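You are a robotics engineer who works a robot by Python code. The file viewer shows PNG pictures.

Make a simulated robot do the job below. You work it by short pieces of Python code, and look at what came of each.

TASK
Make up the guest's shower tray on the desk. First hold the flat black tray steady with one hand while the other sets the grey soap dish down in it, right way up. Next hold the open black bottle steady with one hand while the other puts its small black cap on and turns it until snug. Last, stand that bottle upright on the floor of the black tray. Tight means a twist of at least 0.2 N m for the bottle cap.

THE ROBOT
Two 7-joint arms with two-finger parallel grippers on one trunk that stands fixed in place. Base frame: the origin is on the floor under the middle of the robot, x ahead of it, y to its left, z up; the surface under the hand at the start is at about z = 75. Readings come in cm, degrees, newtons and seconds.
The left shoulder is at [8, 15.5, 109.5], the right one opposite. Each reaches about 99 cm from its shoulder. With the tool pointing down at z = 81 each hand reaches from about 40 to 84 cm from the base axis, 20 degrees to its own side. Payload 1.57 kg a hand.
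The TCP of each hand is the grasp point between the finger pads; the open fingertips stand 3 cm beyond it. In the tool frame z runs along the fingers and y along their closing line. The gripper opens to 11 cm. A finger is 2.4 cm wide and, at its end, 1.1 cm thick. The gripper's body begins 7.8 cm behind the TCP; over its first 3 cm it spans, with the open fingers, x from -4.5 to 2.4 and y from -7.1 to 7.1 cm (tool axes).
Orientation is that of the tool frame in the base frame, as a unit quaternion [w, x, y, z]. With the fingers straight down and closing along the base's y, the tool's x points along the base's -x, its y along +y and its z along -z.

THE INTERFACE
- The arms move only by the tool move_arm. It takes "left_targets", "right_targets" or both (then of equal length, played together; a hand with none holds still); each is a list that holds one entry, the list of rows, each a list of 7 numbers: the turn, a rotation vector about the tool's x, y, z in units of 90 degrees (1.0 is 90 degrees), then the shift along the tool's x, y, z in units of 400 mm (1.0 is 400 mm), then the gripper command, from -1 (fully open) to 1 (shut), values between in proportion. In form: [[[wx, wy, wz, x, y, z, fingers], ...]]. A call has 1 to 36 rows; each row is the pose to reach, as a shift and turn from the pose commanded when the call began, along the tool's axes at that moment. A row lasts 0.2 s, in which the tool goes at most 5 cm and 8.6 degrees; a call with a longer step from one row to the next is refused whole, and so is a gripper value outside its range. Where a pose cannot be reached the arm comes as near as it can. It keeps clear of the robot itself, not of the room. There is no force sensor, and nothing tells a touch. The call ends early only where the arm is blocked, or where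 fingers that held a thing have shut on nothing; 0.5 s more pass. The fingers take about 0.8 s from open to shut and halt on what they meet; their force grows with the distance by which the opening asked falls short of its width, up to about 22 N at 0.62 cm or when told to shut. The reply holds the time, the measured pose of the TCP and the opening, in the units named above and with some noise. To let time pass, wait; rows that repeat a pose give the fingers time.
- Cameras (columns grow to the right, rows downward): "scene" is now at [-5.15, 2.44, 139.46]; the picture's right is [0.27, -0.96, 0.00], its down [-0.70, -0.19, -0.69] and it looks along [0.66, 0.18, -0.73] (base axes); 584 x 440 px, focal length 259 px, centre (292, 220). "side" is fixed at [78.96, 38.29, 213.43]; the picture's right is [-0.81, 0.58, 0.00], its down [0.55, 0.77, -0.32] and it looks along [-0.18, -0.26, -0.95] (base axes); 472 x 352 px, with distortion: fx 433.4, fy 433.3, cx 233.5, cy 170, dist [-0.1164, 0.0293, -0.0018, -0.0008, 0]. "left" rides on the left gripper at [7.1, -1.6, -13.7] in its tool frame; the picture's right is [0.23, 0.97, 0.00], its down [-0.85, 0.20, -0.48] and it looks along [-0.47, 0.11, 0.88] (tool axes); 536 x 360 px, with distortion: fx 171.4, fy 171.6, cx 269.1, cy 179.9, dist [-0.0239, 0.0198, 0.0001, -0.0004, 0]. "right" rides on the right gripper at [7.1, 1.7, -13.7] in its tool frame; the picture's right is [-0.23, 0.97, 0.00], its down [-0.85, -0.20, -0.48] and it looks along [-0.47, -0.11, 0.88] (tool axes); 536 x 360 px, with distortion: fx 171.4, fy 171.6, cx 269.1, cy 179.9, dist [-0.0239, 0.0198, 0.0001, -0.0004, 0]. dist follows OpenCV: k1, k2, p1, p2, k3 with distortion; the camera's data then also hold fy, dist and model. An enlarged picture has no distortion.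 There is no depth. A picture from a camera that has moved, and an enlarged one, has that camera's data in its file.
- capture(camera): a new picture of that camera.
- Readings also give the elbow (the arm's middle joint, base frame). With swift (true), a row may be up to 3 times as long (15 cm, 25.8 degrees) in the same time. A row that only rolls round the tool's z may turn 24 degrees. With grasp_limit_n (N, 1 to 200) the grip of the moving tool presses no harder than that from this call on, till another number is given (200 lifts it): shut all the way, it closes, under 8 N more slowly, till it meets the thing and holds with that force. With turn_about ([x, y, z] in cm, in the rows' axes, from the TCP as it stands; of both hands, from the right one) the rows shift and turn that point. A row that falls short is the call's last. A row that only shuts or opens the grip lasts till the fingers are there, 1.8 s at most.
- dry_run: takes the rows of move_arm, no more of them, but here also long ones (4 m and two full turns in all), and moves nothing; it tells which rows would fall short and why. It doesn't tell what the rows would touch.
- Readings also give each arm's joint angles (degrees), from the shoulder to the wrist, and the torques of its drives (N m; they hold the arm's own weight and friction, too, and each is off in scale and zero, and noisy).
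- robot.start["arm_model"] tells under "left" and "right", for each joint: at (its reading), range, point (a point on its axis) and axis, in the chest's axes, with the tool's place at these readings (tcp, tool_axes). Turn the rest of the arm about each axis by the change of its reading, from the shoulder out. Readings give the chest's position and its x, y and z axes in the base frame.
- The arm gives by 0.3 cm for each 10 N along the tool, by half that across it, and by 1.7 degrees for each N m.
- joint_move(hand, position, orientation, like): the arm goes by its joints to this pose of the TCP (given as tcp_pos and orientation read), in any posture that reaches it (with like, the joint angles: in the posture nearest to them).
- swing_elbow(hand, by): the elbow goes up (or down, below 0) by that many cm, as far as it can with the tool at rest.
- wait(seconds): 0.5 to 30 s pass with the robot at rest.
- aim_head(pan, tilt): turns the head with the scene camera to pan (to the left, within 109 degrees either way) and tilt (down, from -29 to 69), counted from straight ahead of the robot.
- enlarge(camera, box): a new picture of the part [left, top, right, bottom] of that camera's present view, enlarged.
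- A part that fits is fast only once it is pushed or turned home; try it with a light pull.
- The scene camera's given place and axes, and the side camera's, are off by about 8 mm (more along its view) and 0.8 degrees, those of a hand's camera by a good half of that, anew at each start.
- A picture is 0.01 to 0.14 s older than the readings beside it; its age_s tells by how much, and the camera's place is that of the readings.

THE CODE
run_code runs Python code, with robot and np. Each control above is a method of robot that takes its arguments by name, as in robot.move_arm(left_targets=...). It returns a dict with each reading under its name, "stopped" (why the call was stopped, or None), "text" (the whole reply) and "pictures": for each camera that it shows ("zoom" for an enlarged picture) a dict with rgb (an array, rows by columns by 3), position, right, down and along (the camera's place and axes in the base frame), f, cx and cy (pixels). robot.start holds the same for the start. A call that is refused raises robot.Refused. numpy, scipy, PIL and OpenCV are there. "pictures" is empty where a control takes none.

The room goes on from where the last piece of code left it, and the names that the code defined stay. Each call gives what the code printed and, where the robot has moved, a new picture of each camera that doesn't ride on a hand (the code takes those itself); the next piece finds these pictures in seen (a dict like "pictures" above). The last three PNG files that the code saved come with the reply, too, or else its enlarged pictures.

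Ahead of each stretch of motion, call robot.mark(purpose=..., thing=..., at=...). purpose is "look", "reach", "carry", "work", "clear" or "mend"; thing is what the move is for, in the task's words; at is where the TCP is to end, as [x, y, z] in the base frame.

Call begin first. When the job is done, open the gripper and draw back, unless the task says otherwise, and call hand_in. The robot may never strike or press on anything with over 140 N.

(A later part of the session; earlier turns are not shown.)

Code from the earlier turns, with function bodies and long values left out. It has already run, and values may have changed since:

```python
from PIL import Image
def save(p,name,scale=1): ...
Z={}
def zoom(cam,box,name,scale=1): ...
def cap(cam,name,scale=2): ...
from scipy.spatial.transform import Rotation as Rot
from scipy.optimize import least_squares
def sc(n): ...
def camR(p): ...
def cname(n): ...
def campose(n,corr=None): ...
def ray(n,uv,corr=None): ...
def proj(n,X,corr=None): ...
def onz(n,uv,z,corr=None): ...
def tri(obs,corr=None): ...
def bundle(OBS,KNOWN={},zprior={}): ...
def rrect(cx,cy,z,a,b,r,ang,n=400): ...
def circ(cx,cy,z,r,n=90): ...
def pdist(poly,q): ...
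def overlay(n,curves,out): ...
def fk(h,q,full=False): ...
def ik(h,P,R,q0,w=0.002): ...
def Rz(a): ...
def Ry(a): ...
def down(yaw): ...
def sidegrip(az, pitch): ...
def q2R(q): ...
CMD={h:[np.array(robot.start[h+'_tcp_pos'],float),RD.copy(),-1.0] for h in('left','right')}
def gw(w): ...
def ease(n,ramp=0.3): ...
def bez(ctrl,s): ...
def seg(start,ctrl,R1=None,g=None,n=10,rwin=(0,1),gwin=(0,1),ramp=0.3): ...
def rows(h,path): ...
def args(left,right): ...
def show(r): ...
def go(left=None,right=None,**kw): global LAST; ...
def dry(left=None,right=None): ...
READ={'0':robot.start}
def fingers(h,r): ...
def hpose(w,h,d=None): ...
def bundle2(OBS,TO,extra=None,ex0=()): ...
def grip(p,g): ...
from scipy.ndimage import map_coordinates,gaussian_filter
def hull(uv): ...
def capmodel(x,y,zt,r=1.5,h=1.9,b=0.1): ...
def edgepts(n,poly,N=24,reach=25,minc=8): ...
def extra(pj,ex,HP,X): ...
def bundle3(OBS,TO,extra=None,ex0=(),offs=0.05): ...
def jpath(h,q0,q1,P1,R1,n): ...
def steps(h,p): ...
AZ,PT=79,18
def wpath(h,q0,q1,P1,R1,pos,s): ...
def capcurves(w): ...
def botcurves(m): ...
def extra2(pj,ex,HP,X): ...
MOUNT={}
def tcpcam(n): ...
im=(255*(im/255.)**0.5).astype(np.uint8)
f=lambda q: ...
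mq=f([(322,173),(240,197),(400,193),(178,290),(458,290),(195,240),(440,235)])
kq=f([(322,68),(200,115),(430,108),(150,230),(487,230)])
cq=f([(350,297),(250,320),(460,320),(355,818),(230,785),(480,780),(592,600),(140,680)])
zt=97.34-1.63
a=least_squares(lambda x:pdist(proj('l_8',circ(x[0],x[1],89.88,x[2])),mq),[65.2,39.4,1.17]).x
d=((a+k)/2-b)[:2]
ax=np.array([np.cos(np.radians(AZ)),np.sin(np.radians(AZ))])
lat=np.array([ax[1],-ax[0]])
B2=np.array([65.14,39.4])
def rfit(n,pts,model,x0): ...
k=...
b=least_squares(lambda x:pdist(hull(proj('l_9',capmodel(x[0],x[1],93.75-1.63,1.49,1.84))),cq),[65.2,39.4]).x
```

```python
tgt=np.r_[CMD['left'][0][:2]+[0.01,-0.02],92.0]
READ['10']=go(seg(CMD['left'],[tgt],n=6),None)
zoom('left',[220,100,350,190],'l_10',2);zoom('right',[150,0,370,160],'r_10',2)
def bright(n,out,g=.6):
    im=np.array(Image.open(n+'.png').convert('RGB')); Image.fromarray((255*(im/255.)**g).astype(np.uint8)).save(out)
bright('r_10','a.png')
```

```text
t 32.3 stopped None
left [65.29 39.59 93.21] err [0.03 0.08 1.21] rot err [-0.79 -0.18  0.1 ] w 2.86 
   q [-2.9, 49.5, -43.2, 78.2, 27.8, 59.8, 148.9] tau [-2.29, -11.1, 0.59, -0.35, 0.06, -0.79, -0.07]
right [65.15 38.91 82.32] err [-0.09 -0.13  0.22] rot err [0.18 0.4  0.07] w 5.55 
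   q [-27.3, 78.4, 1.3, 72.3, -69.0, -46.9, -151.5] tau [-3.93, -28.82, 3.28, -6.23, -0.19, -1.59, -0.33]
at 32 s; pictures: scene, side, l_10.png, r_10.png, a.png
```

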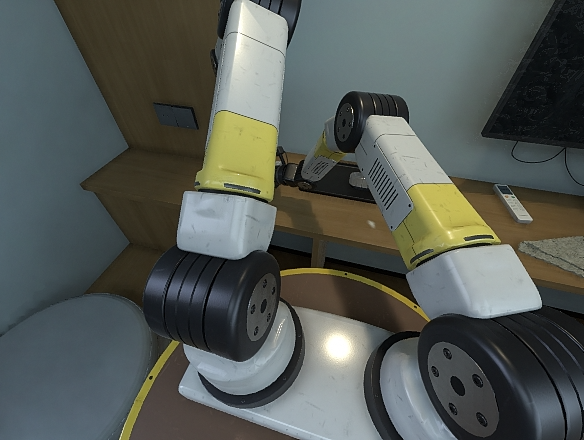

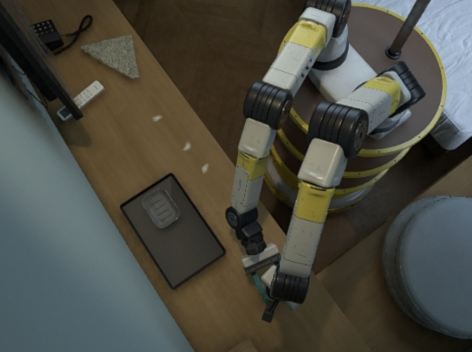

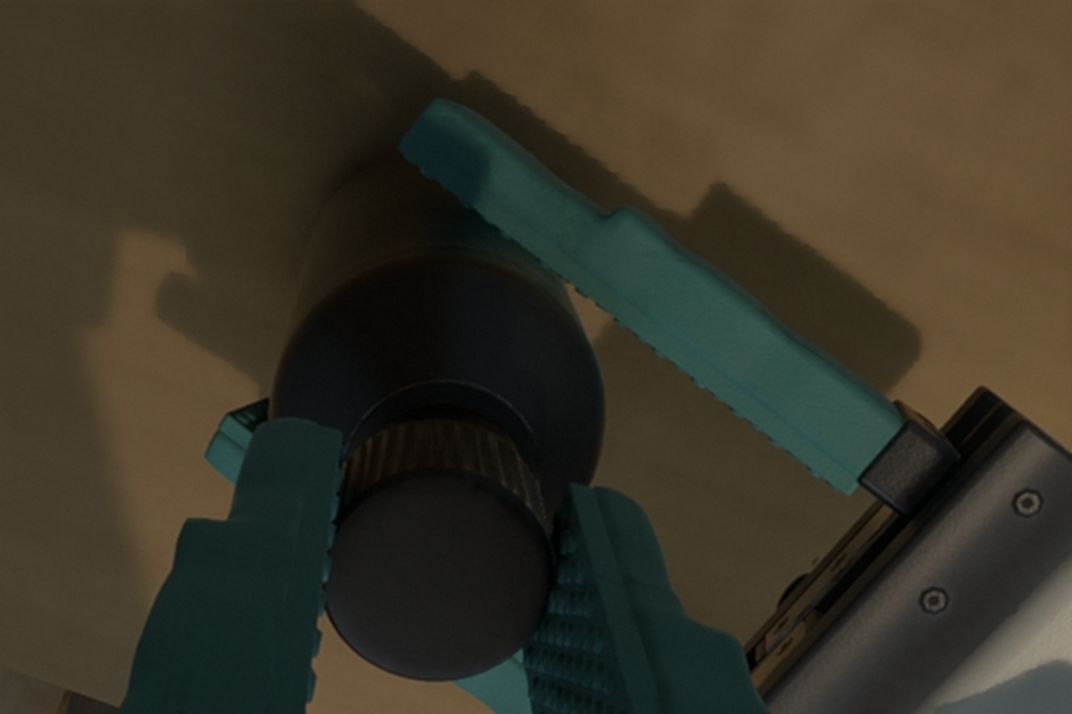

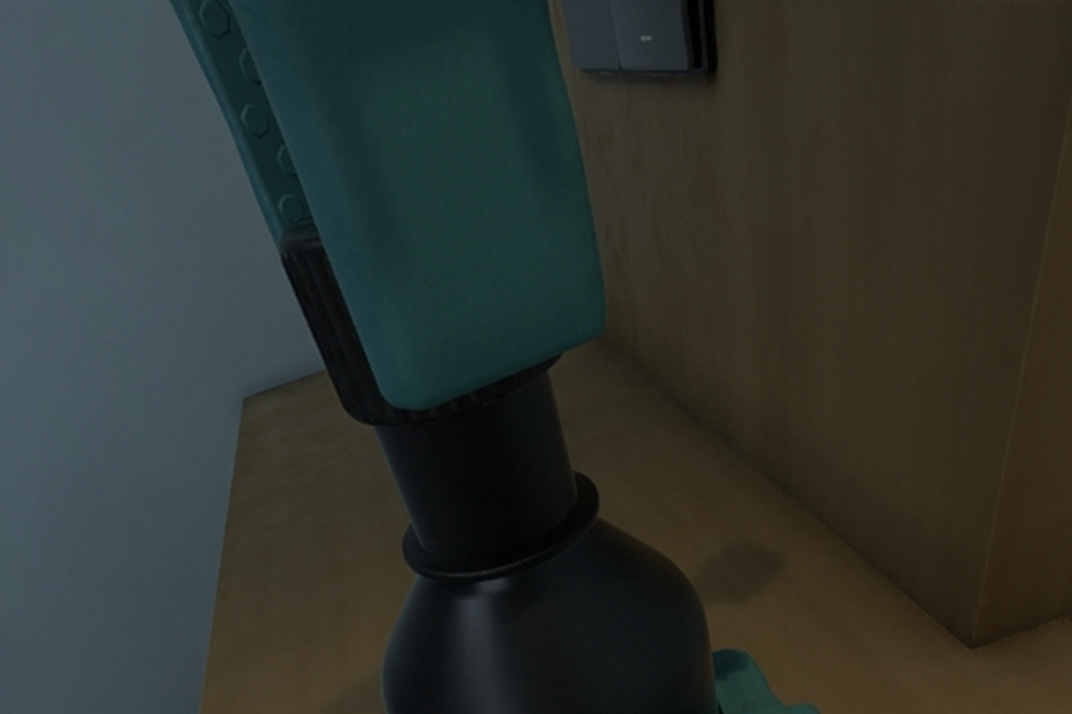

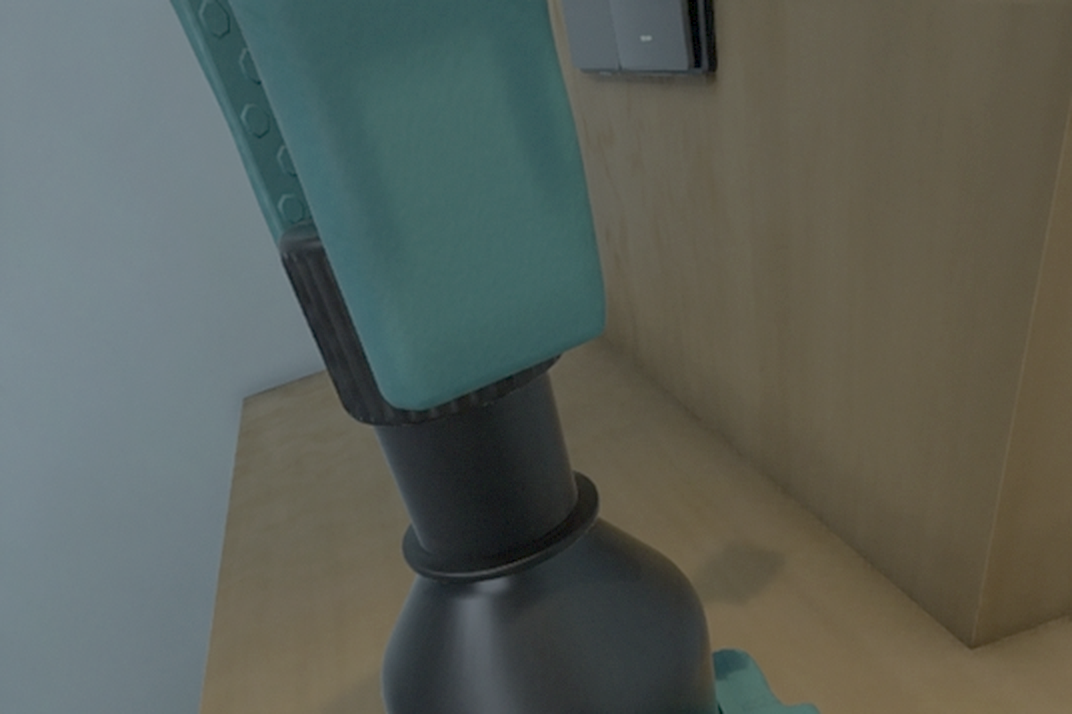

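```python
print('cap',rfit('r_10',[(281,252),(312,330),(340,400),(355,419),(390,426),(460,415),(520,389),(561,355)],lambda p,z,r:capmodel(*p,z,r,1.84),[0,92,1.5]))
k=least_squares(lambda x:pdist(proj('l_10',circ(x[0],x[1],88.0,1.49)),[(445,381),(405,388),(372,409),(355,432),(485,390),(515,413),(532,440)]),[65.2,39.4]).x
zc=tcpcam('l_10')[0][2]
b=least_squares(lambda x:pdist(hull(proj('l_10',capmodel(x[0],x[1],zc-1.6,1.49,1.84))),cq),[65.2,39.4]).x
print(k,b,k-b,tcpcam('l_10')[0])
zoom('left',[235,130,315,190],'l_10z',2);zoom('right',[195,40,300,140],'r_10z',2)
bright('l_10z','a.png',.45);bright('r_10z','b.png',.5)
```

```text
cap (array([ 0.21, 91.77,  1.43]), np.float64(1.0772034677616589))
[65.17 39.51] [65.18 39.66] [-0.01 -0.15] [65.22 39.64 93.2 ]
at 32 s; pictures: r_10z.png, a.png, b.png
```

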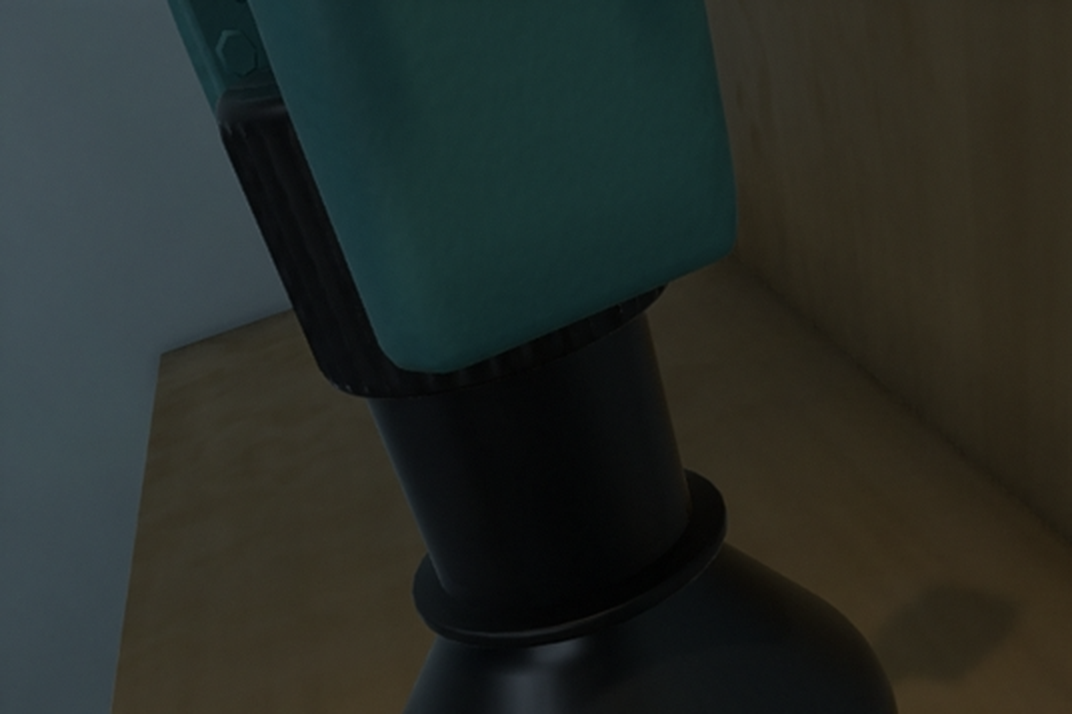

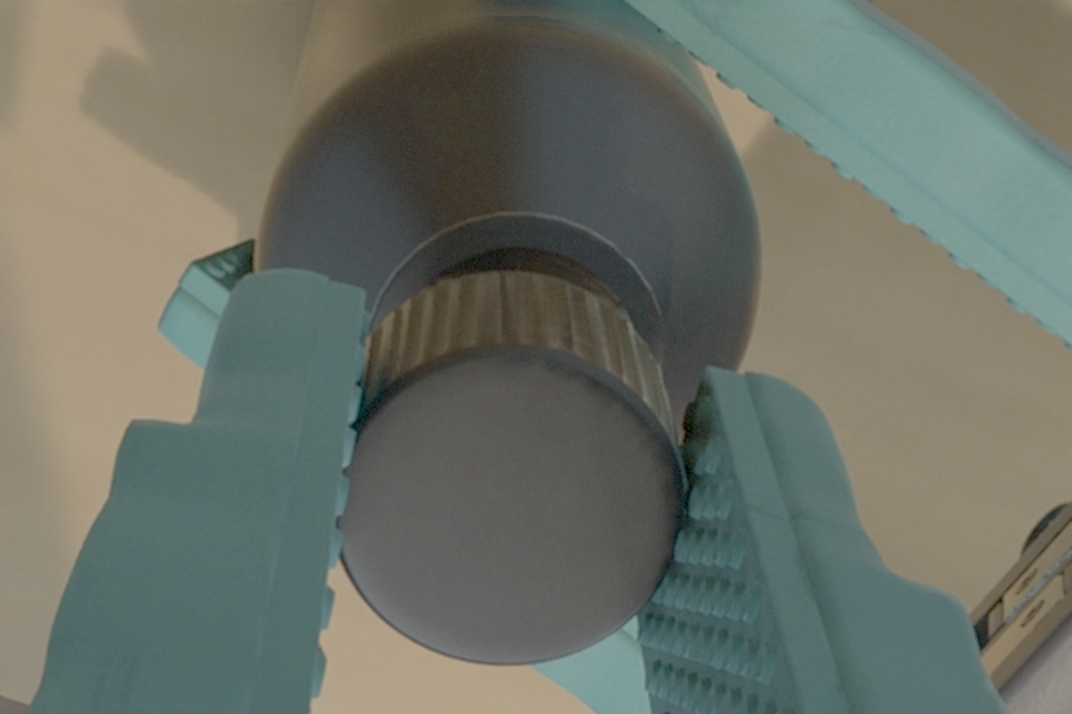

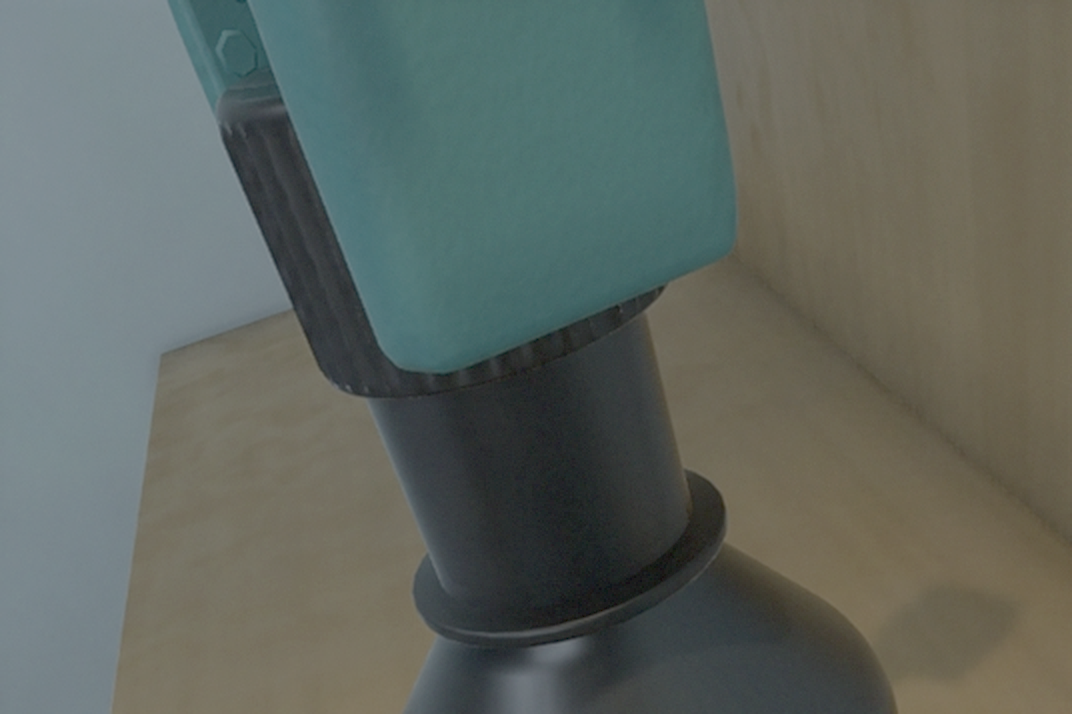

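```python
tgt=np.r_[CMD['left'][0][:2]+[-0.01,-0.07],93.1]
robot.mark(purpose='mend',thing='small black cap',at=[float(v) for v in tgt])
READ['11']=go(seg(CMD['left'],[tgt],n=4),None)
zoom('left',[235,130,315,190],'l_11',2);zoom('right',[195,40,300,140],'r_11',2)
bright('l_11','a.png',.45);bright('r_11','b.png',.5)
```

```text
t 33.4 stopped None
left [65.15 39.53 93.29] err [-0.1   0.09  0.19] rot err [-0.23 -0.02  0.21] w 2.85 
   q [-3.5, 49.2, -43.5, 78.8, 27.5, 59.4, 149.2] tau [-4.96, -24.61, -2.31, -5.28, -0.16, 0.08, -0.04]
right [65.13 38.9  82.33] err [-0.11 -0.14  0.23] rot err [0.39 0.16 0.1 ] w 5.55 
   q [-27.3, 78.2, 1.4, 72.7, -68.7, -47.1, -152.1] tau [-3.8, -28.06, 3.18, -6.18, 0.22, -1.19, -0.32]
at 33 s; pictures: scene, side, r_11.png, a.png, b.png
```

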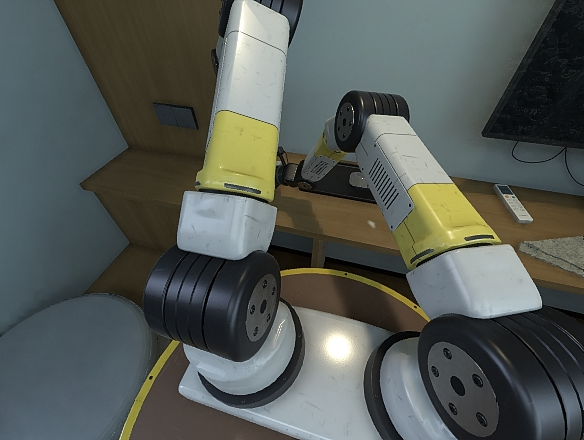

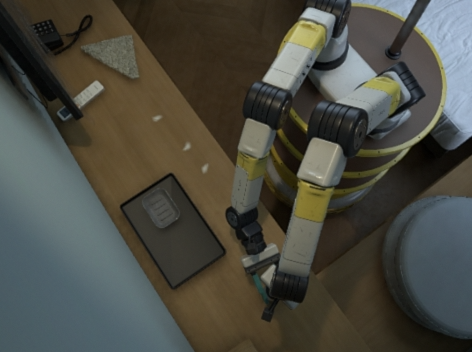

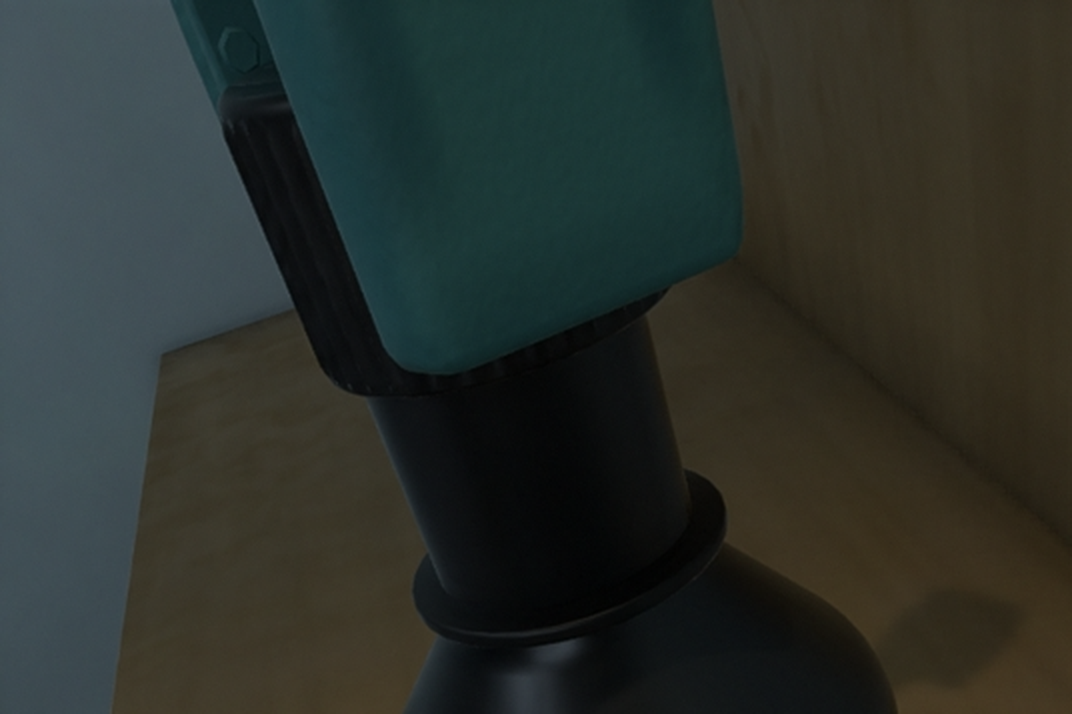

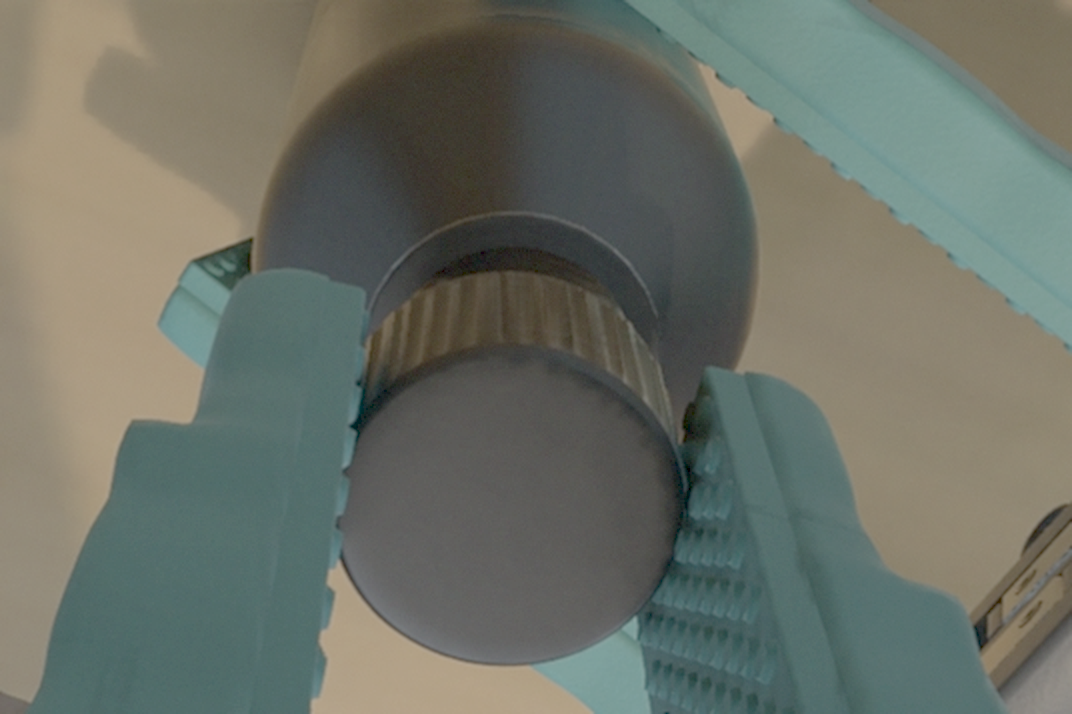

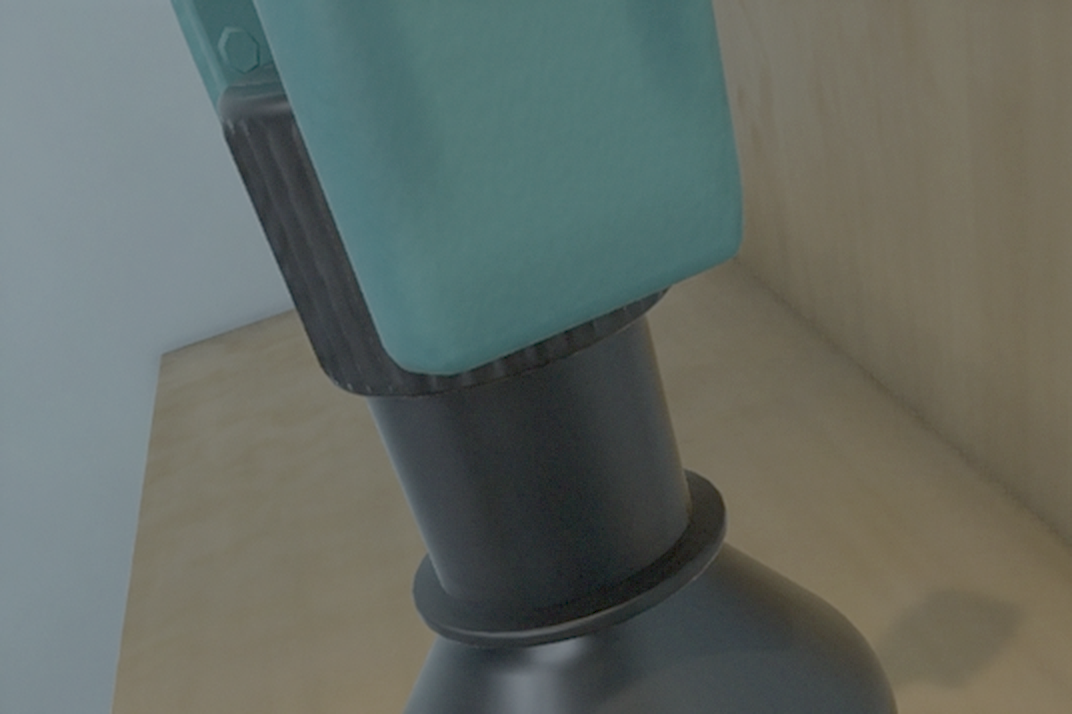

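```python
def ridge(n,cen,z,r,angs,mode='ridge',w=0.15,ch=None):
    im=np.array(Image.open(n+'.png').convert('RGB')).astype(float); g=im.mean(2) if ch is None else im@np.array(ch); g=gaussian_filter(g,1.5); out=[]
    for a in np.radians(angs):
        rr=np.linspace(r-w,r+w,121); prof=0
        for da in np.radians([-3,-1.5,0,1.5,3]):
            P=np.c_[cen[0]+rr*np.cos(a+da),cen[1]+rr*np.sin(a+da),np.full(len(rr),z)]; uv=proj(n,P); prof=prof+map_coordinates(g,[uv[:,1]-.5,uv[:,0]-.5],order=1)
        i={'ridge':prof.argmax(),'up':np.gradient(prof).argmax(),'dn':np.gradient(prof).argmin()}[mode]
        out.append([cen[0]+rr[i]*np.cos(a),cen[1]+rr[i]*np.sin(a)])
    return np.array(out)
def cfit(P,r=None):
    if r: return least_squares(lambda x:np.linalg.norm(P-x,axis=1)-r,B2,loss='soft_l1',f_scale=.02).x
    return least_squares(lambda x:np.linalg.norm(P-x[:2],axis=1)-x[2],np.r_[B2,1.5],loss='soft_l1',f_scale=.02).x
np.set_printoptions(precision=3)
for n,zb in(('l_9',90.35),('l_10z',89.95),('l_11',89.96)):
    T0=tcpcam(n)[0]; zcb=T0[2]-3.47; zk=zcb-(zb-88.08)
    kc=T0[:2]
    for it in range(2): Pk=ridge(n,kc,zk,1.47,np.arange(-45,85,8)); kc=cfit(Pk,1.47)
    cc=T0[:2]
    for it in range(2): Pc=ridge(n,cc,zcb,1.47,np.arange(-35,75,8),'dn',.1,[1,0,-.6]); cc=cfit(Pc,1.47)
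    Pt=ridge(n,cc,zcb+1.76,1.47,np.arange(150,260,8),'up',.1); ct=cfit(Pt,1.48)
    print(n,'collar',kc,cfit(Pk),'cap bottom',cc,cfit(Pc),'cap top',ct,'neck-cap',kc-cc,kc-ct,'axis',np.degrees(tcpcam(n)[1][:2,2]))
print('collar',rfit('r_11',[(413,590),(430,628),(480,646),(560,642),(640,611),(700,568),(727,515),(712,481)],lambda p,z,r:np.r_[circ(*p,z,r),circ(*p,z-.12,r)],[0,88,1.5]))
print('cap',rfit('r_11',[(222,130),(268,250),(318,365),(345,392),(420,396),(500,380),(600,340),(660,302),(671,288)],lambda p,z,r:capmodel(*p,z,r,1.84),[0,92,1.5]))
print('neck',rfit('r_11',[(369,400),(398,476),(426,550),(647,320),(665,393),(682,465)],lambda p,r:np.r_[circ(*p,90.3,r),circ(*p,87.8,r)],[0,1.17]))
```

```text
l_9 collar [65.134 39.48 ] [65.096 39.467  1.504] cap bottom [65.067 39.511] [65.03  39.5    1.504] cap top [64.993 39.495] neck-cap [ 0.067 -0.031] [ 0.142 -0.015] axis [-0.083 -0.261]
l_10z collar [65.18  39.482] [65.142 39.469  1.503] cap bottom [65.177 39.659] [65.116 39.64   1.527] cap top [65.106 39.643] neck-cap [ 0.003 -0.177] [ 0.074 -0.161] axis [ 0.116 -0.55 ]
l_11 collar [65.156 39.389] [65.115 39.375  1.506] cap bottom [65.168 39.509] [65.11  39.491  1.524] cap top [65.098 39.487] neck-cap [-0.013 -0.12 ] [ 0.058 -0.098] axis [ 0.004 -0.145]
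collar (array([ 0.097, 88.076,  1.49 ]), np.float64(1.0180116209351397))
cap (array([ 0.166, 91.895,  1.503]), np.float64(1.0945569797952623))
neck (array([0.097, 1.196]), np.float64(0.8884866671154624))
at 33 s; pictures: none, as the robot has not moved
```

```python
tgt=np.r_[CMD['left'][0][:2]+[-0.07,-0.12],93.02]
READ['12']=go(seg(CMD['left'],[tgt],n=3),None)
zoom('left',[235,130,315,190],'l_12',2);zoom('right',[195,40,300,140],'r_12',2)
bright('l_12','a.png',.45);bright('r_12','b.png',.5)
def loff(n,zb):
    T0=tcpcam(n)[0]; zcb=T0[2]-3.45; zk=zcb-(zb-88.08); kc=T0[:2]; cc=T0[:2]
    for it in range(2): kc=cfit(ridge(n,kc,zk,1.47,np.arange(-45,85,8)),1.47); cc=cfit(ridge(n,cc,zcb,1.47,np.arange(-35,75,8),'dn',.1,[1,0,-.6]),1.47)
    print('neck-cap',kc-cc)
loff('l_12',89.96)
```

```text
t 34.5 stopped None
left [65.04 39.23 92.99] err [-0.138 -0.087 -0.03 ] rot err [-0.238  0.094  0.098] w 2.85 
   q [-3.7, 49.1, -43.5, 79.5, 27.6, 58.9, 149.1] tau [-4.34, -26.03, -2.66, -5.72, -0.24, 0.13, -0.12]
right [65.12 38.91 82.33] err [-0.121 -0.129  0.225] rot err [0.152 0.082 0.237] w 5.55 
   q [-27.3, 78.2, 1.4, 72.8, -68.6, -47.1, -152.4] tau [-2.86, -28.28, 2.58, -6.07, 0.26, -0.99, -0.12]
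neck-cap [0.052 0.053]
at 34 s; pictures: scene, side, r_12.png, a.png, b.png
```

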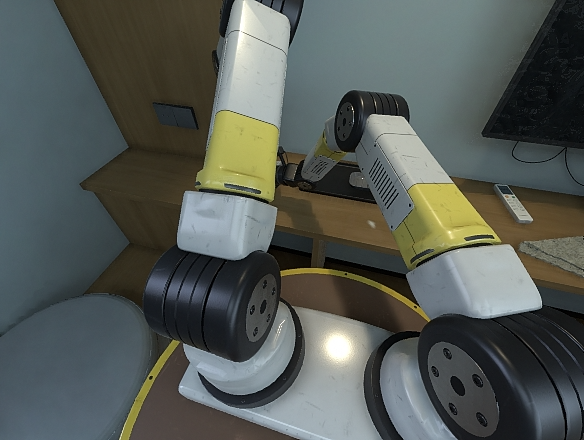

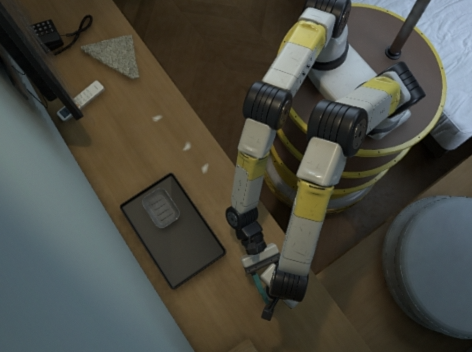

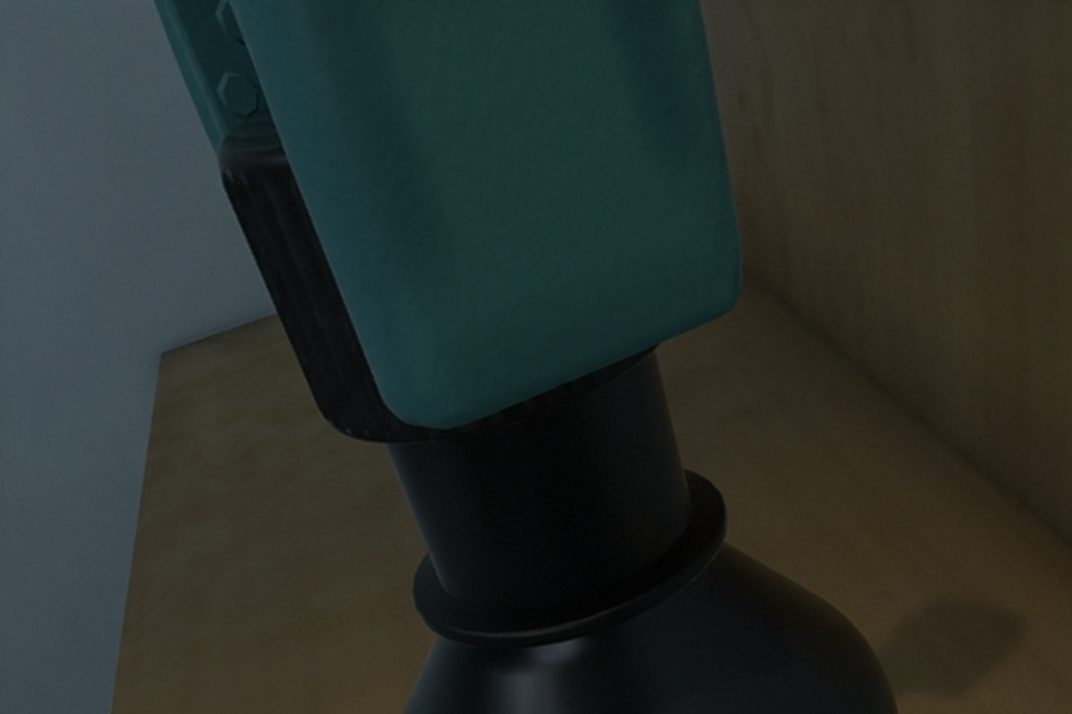

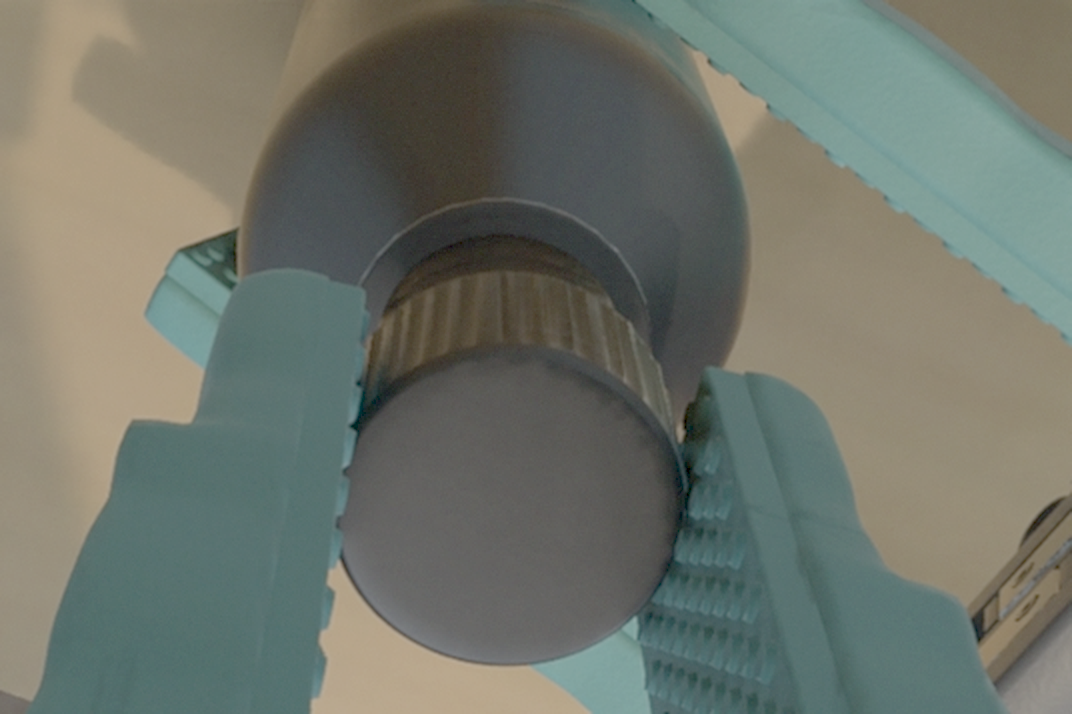

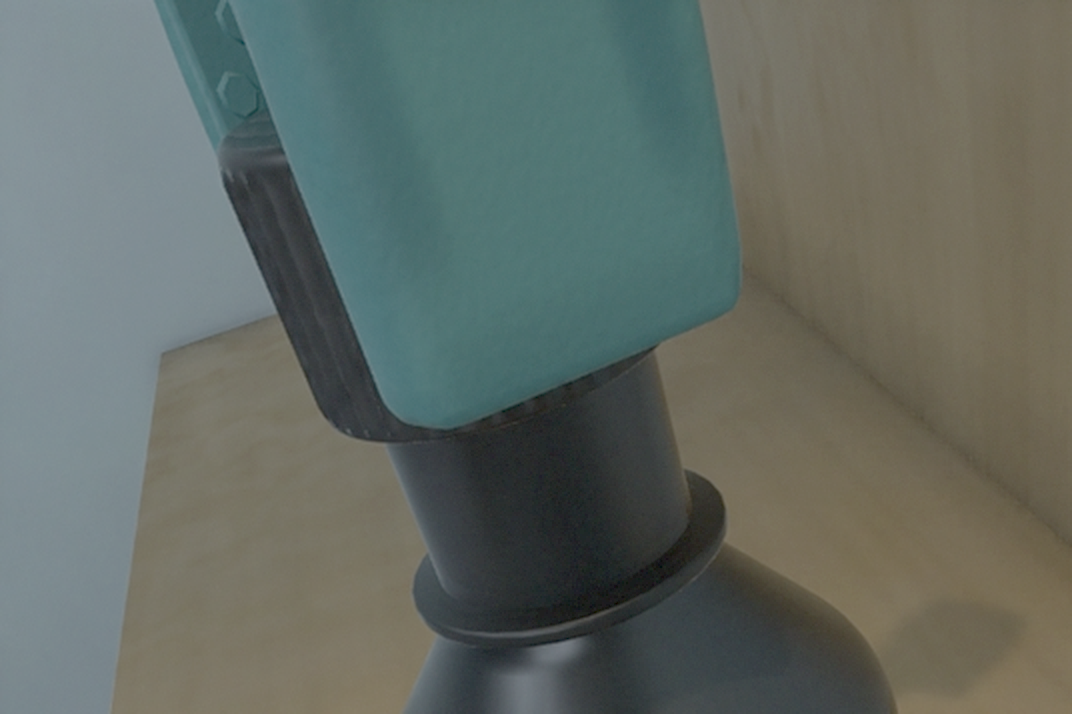

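```python
tgt=np.r_[CMD['left'][0][:2]+[0.07,0.04],92.0]
robot.mark(purpose='carry',thing='small black cap',at=[float(v) for v in tgt])
READ['13']=go(seg(CMD['left'],[tgt],n=5),None)
zoom('left',[235,130,315,190],'l_13',2);zoom('right',[195,40,300,140],'r_13',2)
bright('l_13','a.png',.45);bright('r_13','b.png',.5)
```

```text
t 35.7 stopped None
left [65.18 39.35 92.  ] err [-0.068 -0.007  0.   ] rot err [-0.228 -0.02   0.212] w 2.86 
   q [-3.3, 50.0, -43.1, 79.5, 28.0, 57.9, 148.9] tau [-4.21, -26.43, -3.03, -5.42, -0.19, -0.01, -0.13]
right [65.14 38.9  82.33] err [-0.101 -0.139  0.225] rot err [-0.073  0.104  0.24 ] w 5.55 
   q [-27.4, 78.1, 1.3, 72.8, -68.7, -46.9, -152.1] tau [-3.16, -27.92, 3.08, -5.77, 0.16, -1.13, -0.15]
at 36 s; pictures: scene, side, r_13.png, a.png, b.png
```

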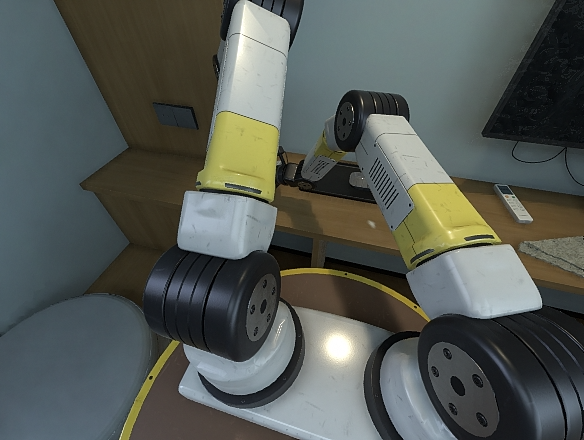

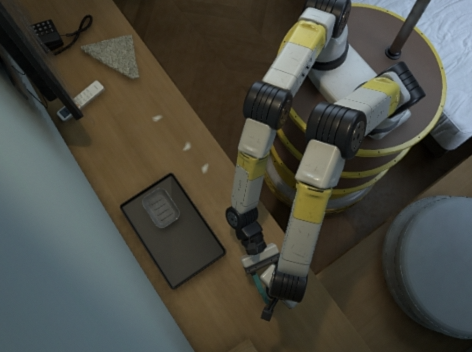

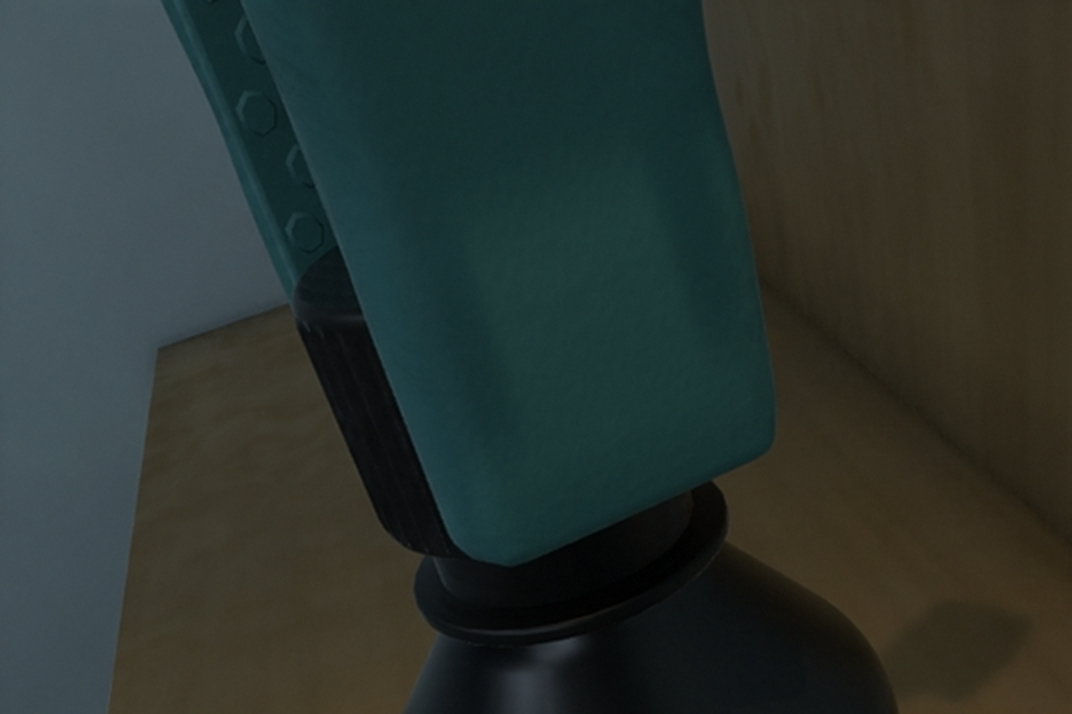

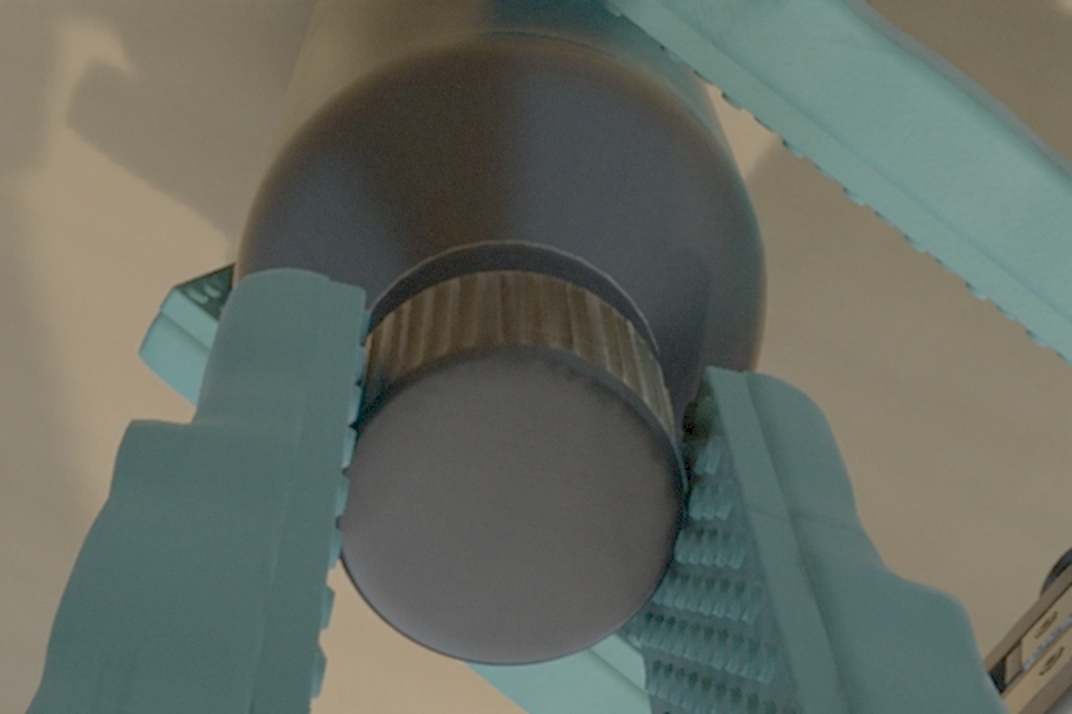

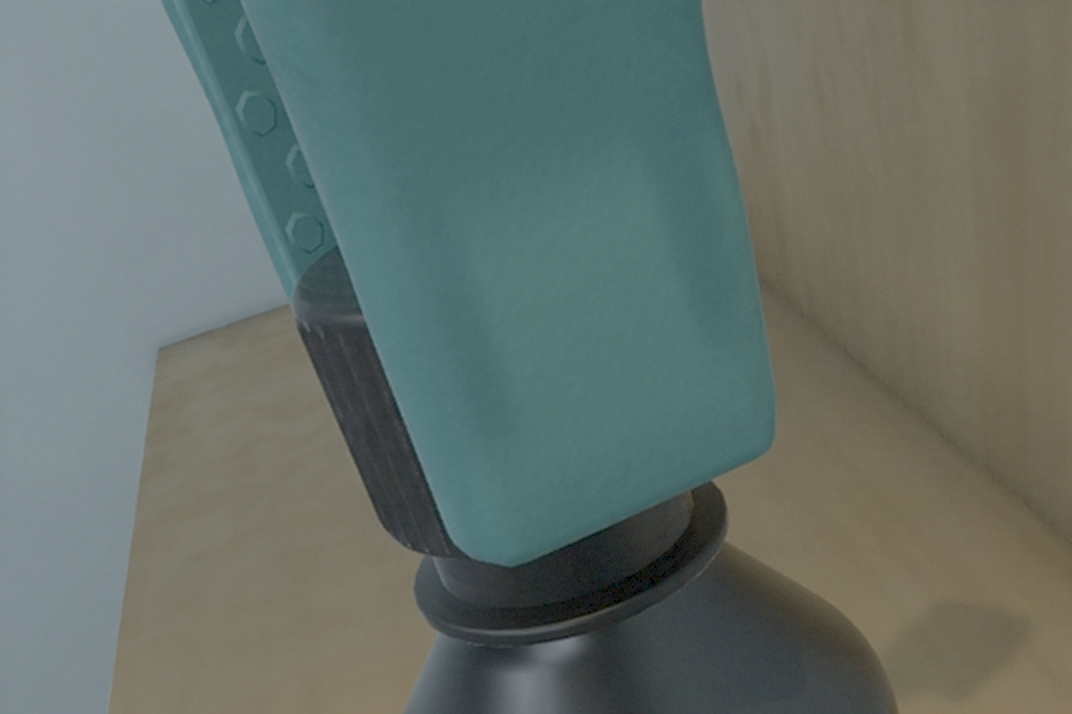

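```python
YAW=190.0
def twist(deg,dz,n):
    global YAW
    P0=CMD['left'][0] if not PRELUDE else PRELUDE[-1][0]
    s=ease(n,.12) if n>4 else np.arange(1,n+1)/n
    p=PRELUDE+[[P0+[0,0,dz*t],down(YAW-deg*t),1.0] for t in s]
    r=go(p,None); YAW-=deg; print('yaw',YAW); return r
PRELUDE=seg(CMD['left'],[np.r_[CMD['left'][0][:2]+[0.02,0.0],91.72]],n=2)
robot.mark(purpose='work',thing='small black cap',at=[65.2,39.4,91.5])
READ['14']=twist(90,-0.08,13); PRELUDE=[]
zoom('left',[215,100,335,190],'l_14',2);zoom('right',[195,40,300,140],'r_14',2);zoom('right',[180,60,350,220],'r_14w',2)
bright('l_14','a.png',.5);bright('r_14','b.png',.5);bright('r_14w','c.png',.6)
```

```text
t 39.0 stopped None
left [65.22 39.34 92.06] err [-0.048 -0.017  0.42 ] rot err [ 0.014 -0.161  0.301] w 2.85 
   q [7.9, 44.8, -22.5, 79.5, 9.1, 54.3, 71.5] tau [-3.6, -22.7, -0.06, -4.15, -0.31, 0.05, -0.09]
right [65.12 38.88 82.32] err [-0.121 -0.159  0.215] rot err [0.162 0.177 0.106] w 5.55 
   q [-27.3, 78.2, 1.4, 72.8, -68.5, -47.0, -152.3] tau [-5.01, -28.78, 3.74, -5.02, -0.21, -1.25, -0.33]
yaw 100.0
at 39 s; pictures: scene, side, a.png, b.png, c.png
```

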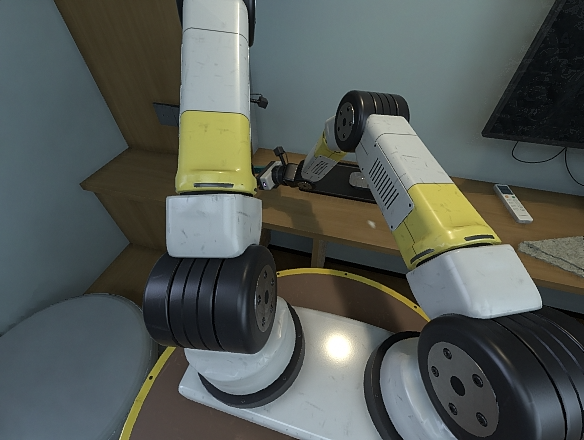

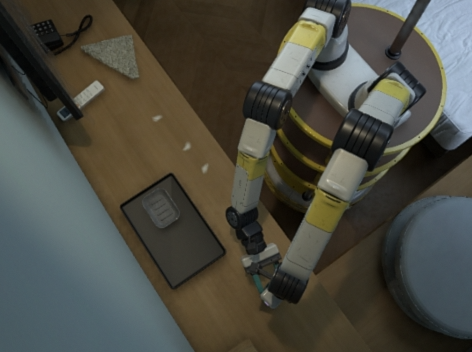

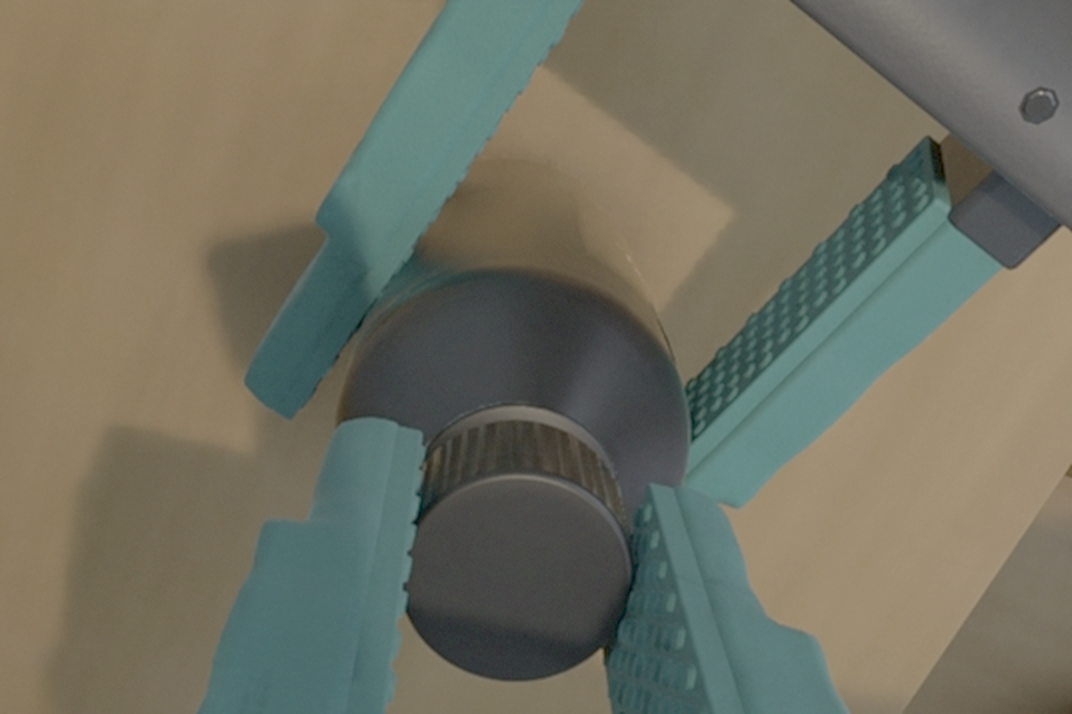

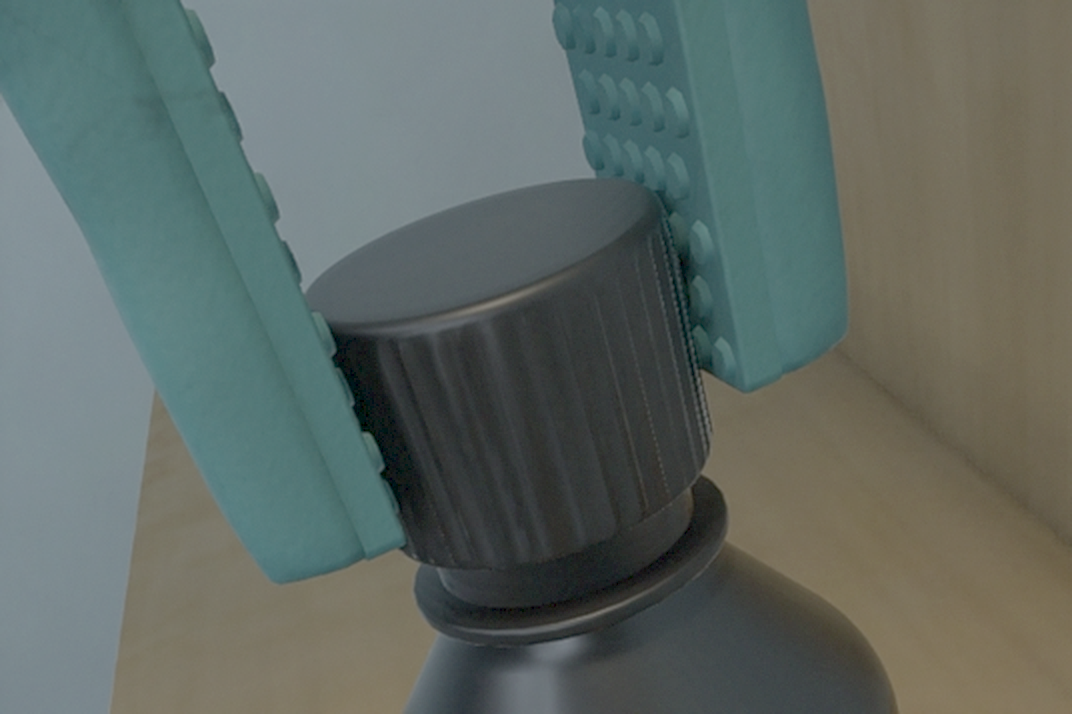

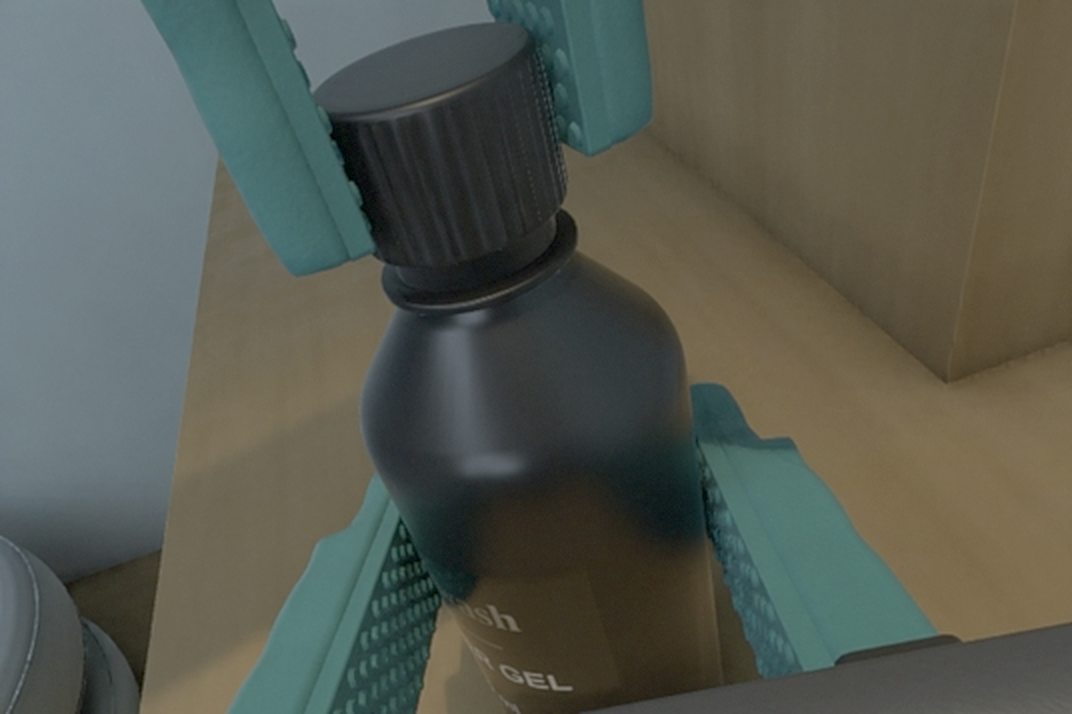

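```python
KP=[(415,590),(431,627),(481,645),(560,641),(640,610),(700,567),(728,516),(713,482)]
def gap(n,cappts,kp=KP):
    k=rfit(n,kp,lambda p,z,r:np.r_[circ(*p,z,r),circ(*p,z-.12,r)],[0,88,1.5]); c=rfit(n,cappts,lambda p,z:capmodel(*p,z,1.5,1.84),[0,90.5])
    print(k,c,'gap',c[0][1]-1.84-k[0][1])
gap('r_14',[(340,255),(420,216),(500,191),(590,178),(640,184),(711,450),(690,335)])
gap('r_13',[(299,330),(340,425),(378,515),(400,545),(430,556),(320,258)])
READ['15']=twist(170,-0.05,23)
zoom('left',[215,100,335,190],'l_15',2);zoom('right',[195,40,300,140],'r_15',2);zoom('right',[180,60,350,220],'r_15w',2)
bright('l_15','a.png',.5);bright('r_15','b.png',.5);bright('r_15w','c.png',.6)
```

```text
(array([ 0.137, 88.016,  1.471]), np.float64(1.301950407244363)) (array([ 0.122, 90.461]), np.float64(0.881690017041274)) gap 0.6047412519161668
(array([ 0.123, 87.991,  1.476]), np.float64(1.3813876078543812)) (array([ 0.141, 90.53 ]), np.float64(0.1997785060698137)) gap 0.6993116832871493
t 43.8 stopped None
left [65.15 39.33 91.85] err [-0.118 -0.027  0.26 ] rot err [-0.15   0.385  0.617] w 2.85 
   q [32.2, 44.4, 17.8, 79.2, -25.1, 57.3, -75.4] tau [-3.54, -25.44, 3.98, -5.3, -0.43, -0.11, -0.36]
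right [65.08 38.93 82.32] err [-0.161 -0.109  0.215] rot err [ 0.033  0.213 -0.484] w 5.55 
   q [-27.4, 78.0, 1.6, 73.3, -67.6, -46.7, -153.0] tau [-4.17, -28.04, 3.76, -5.56, 0.05, -0.99, -0.34]
yaw -70.0
at 44 s; pictures: scene, side, a.png, b.png, c.png
```

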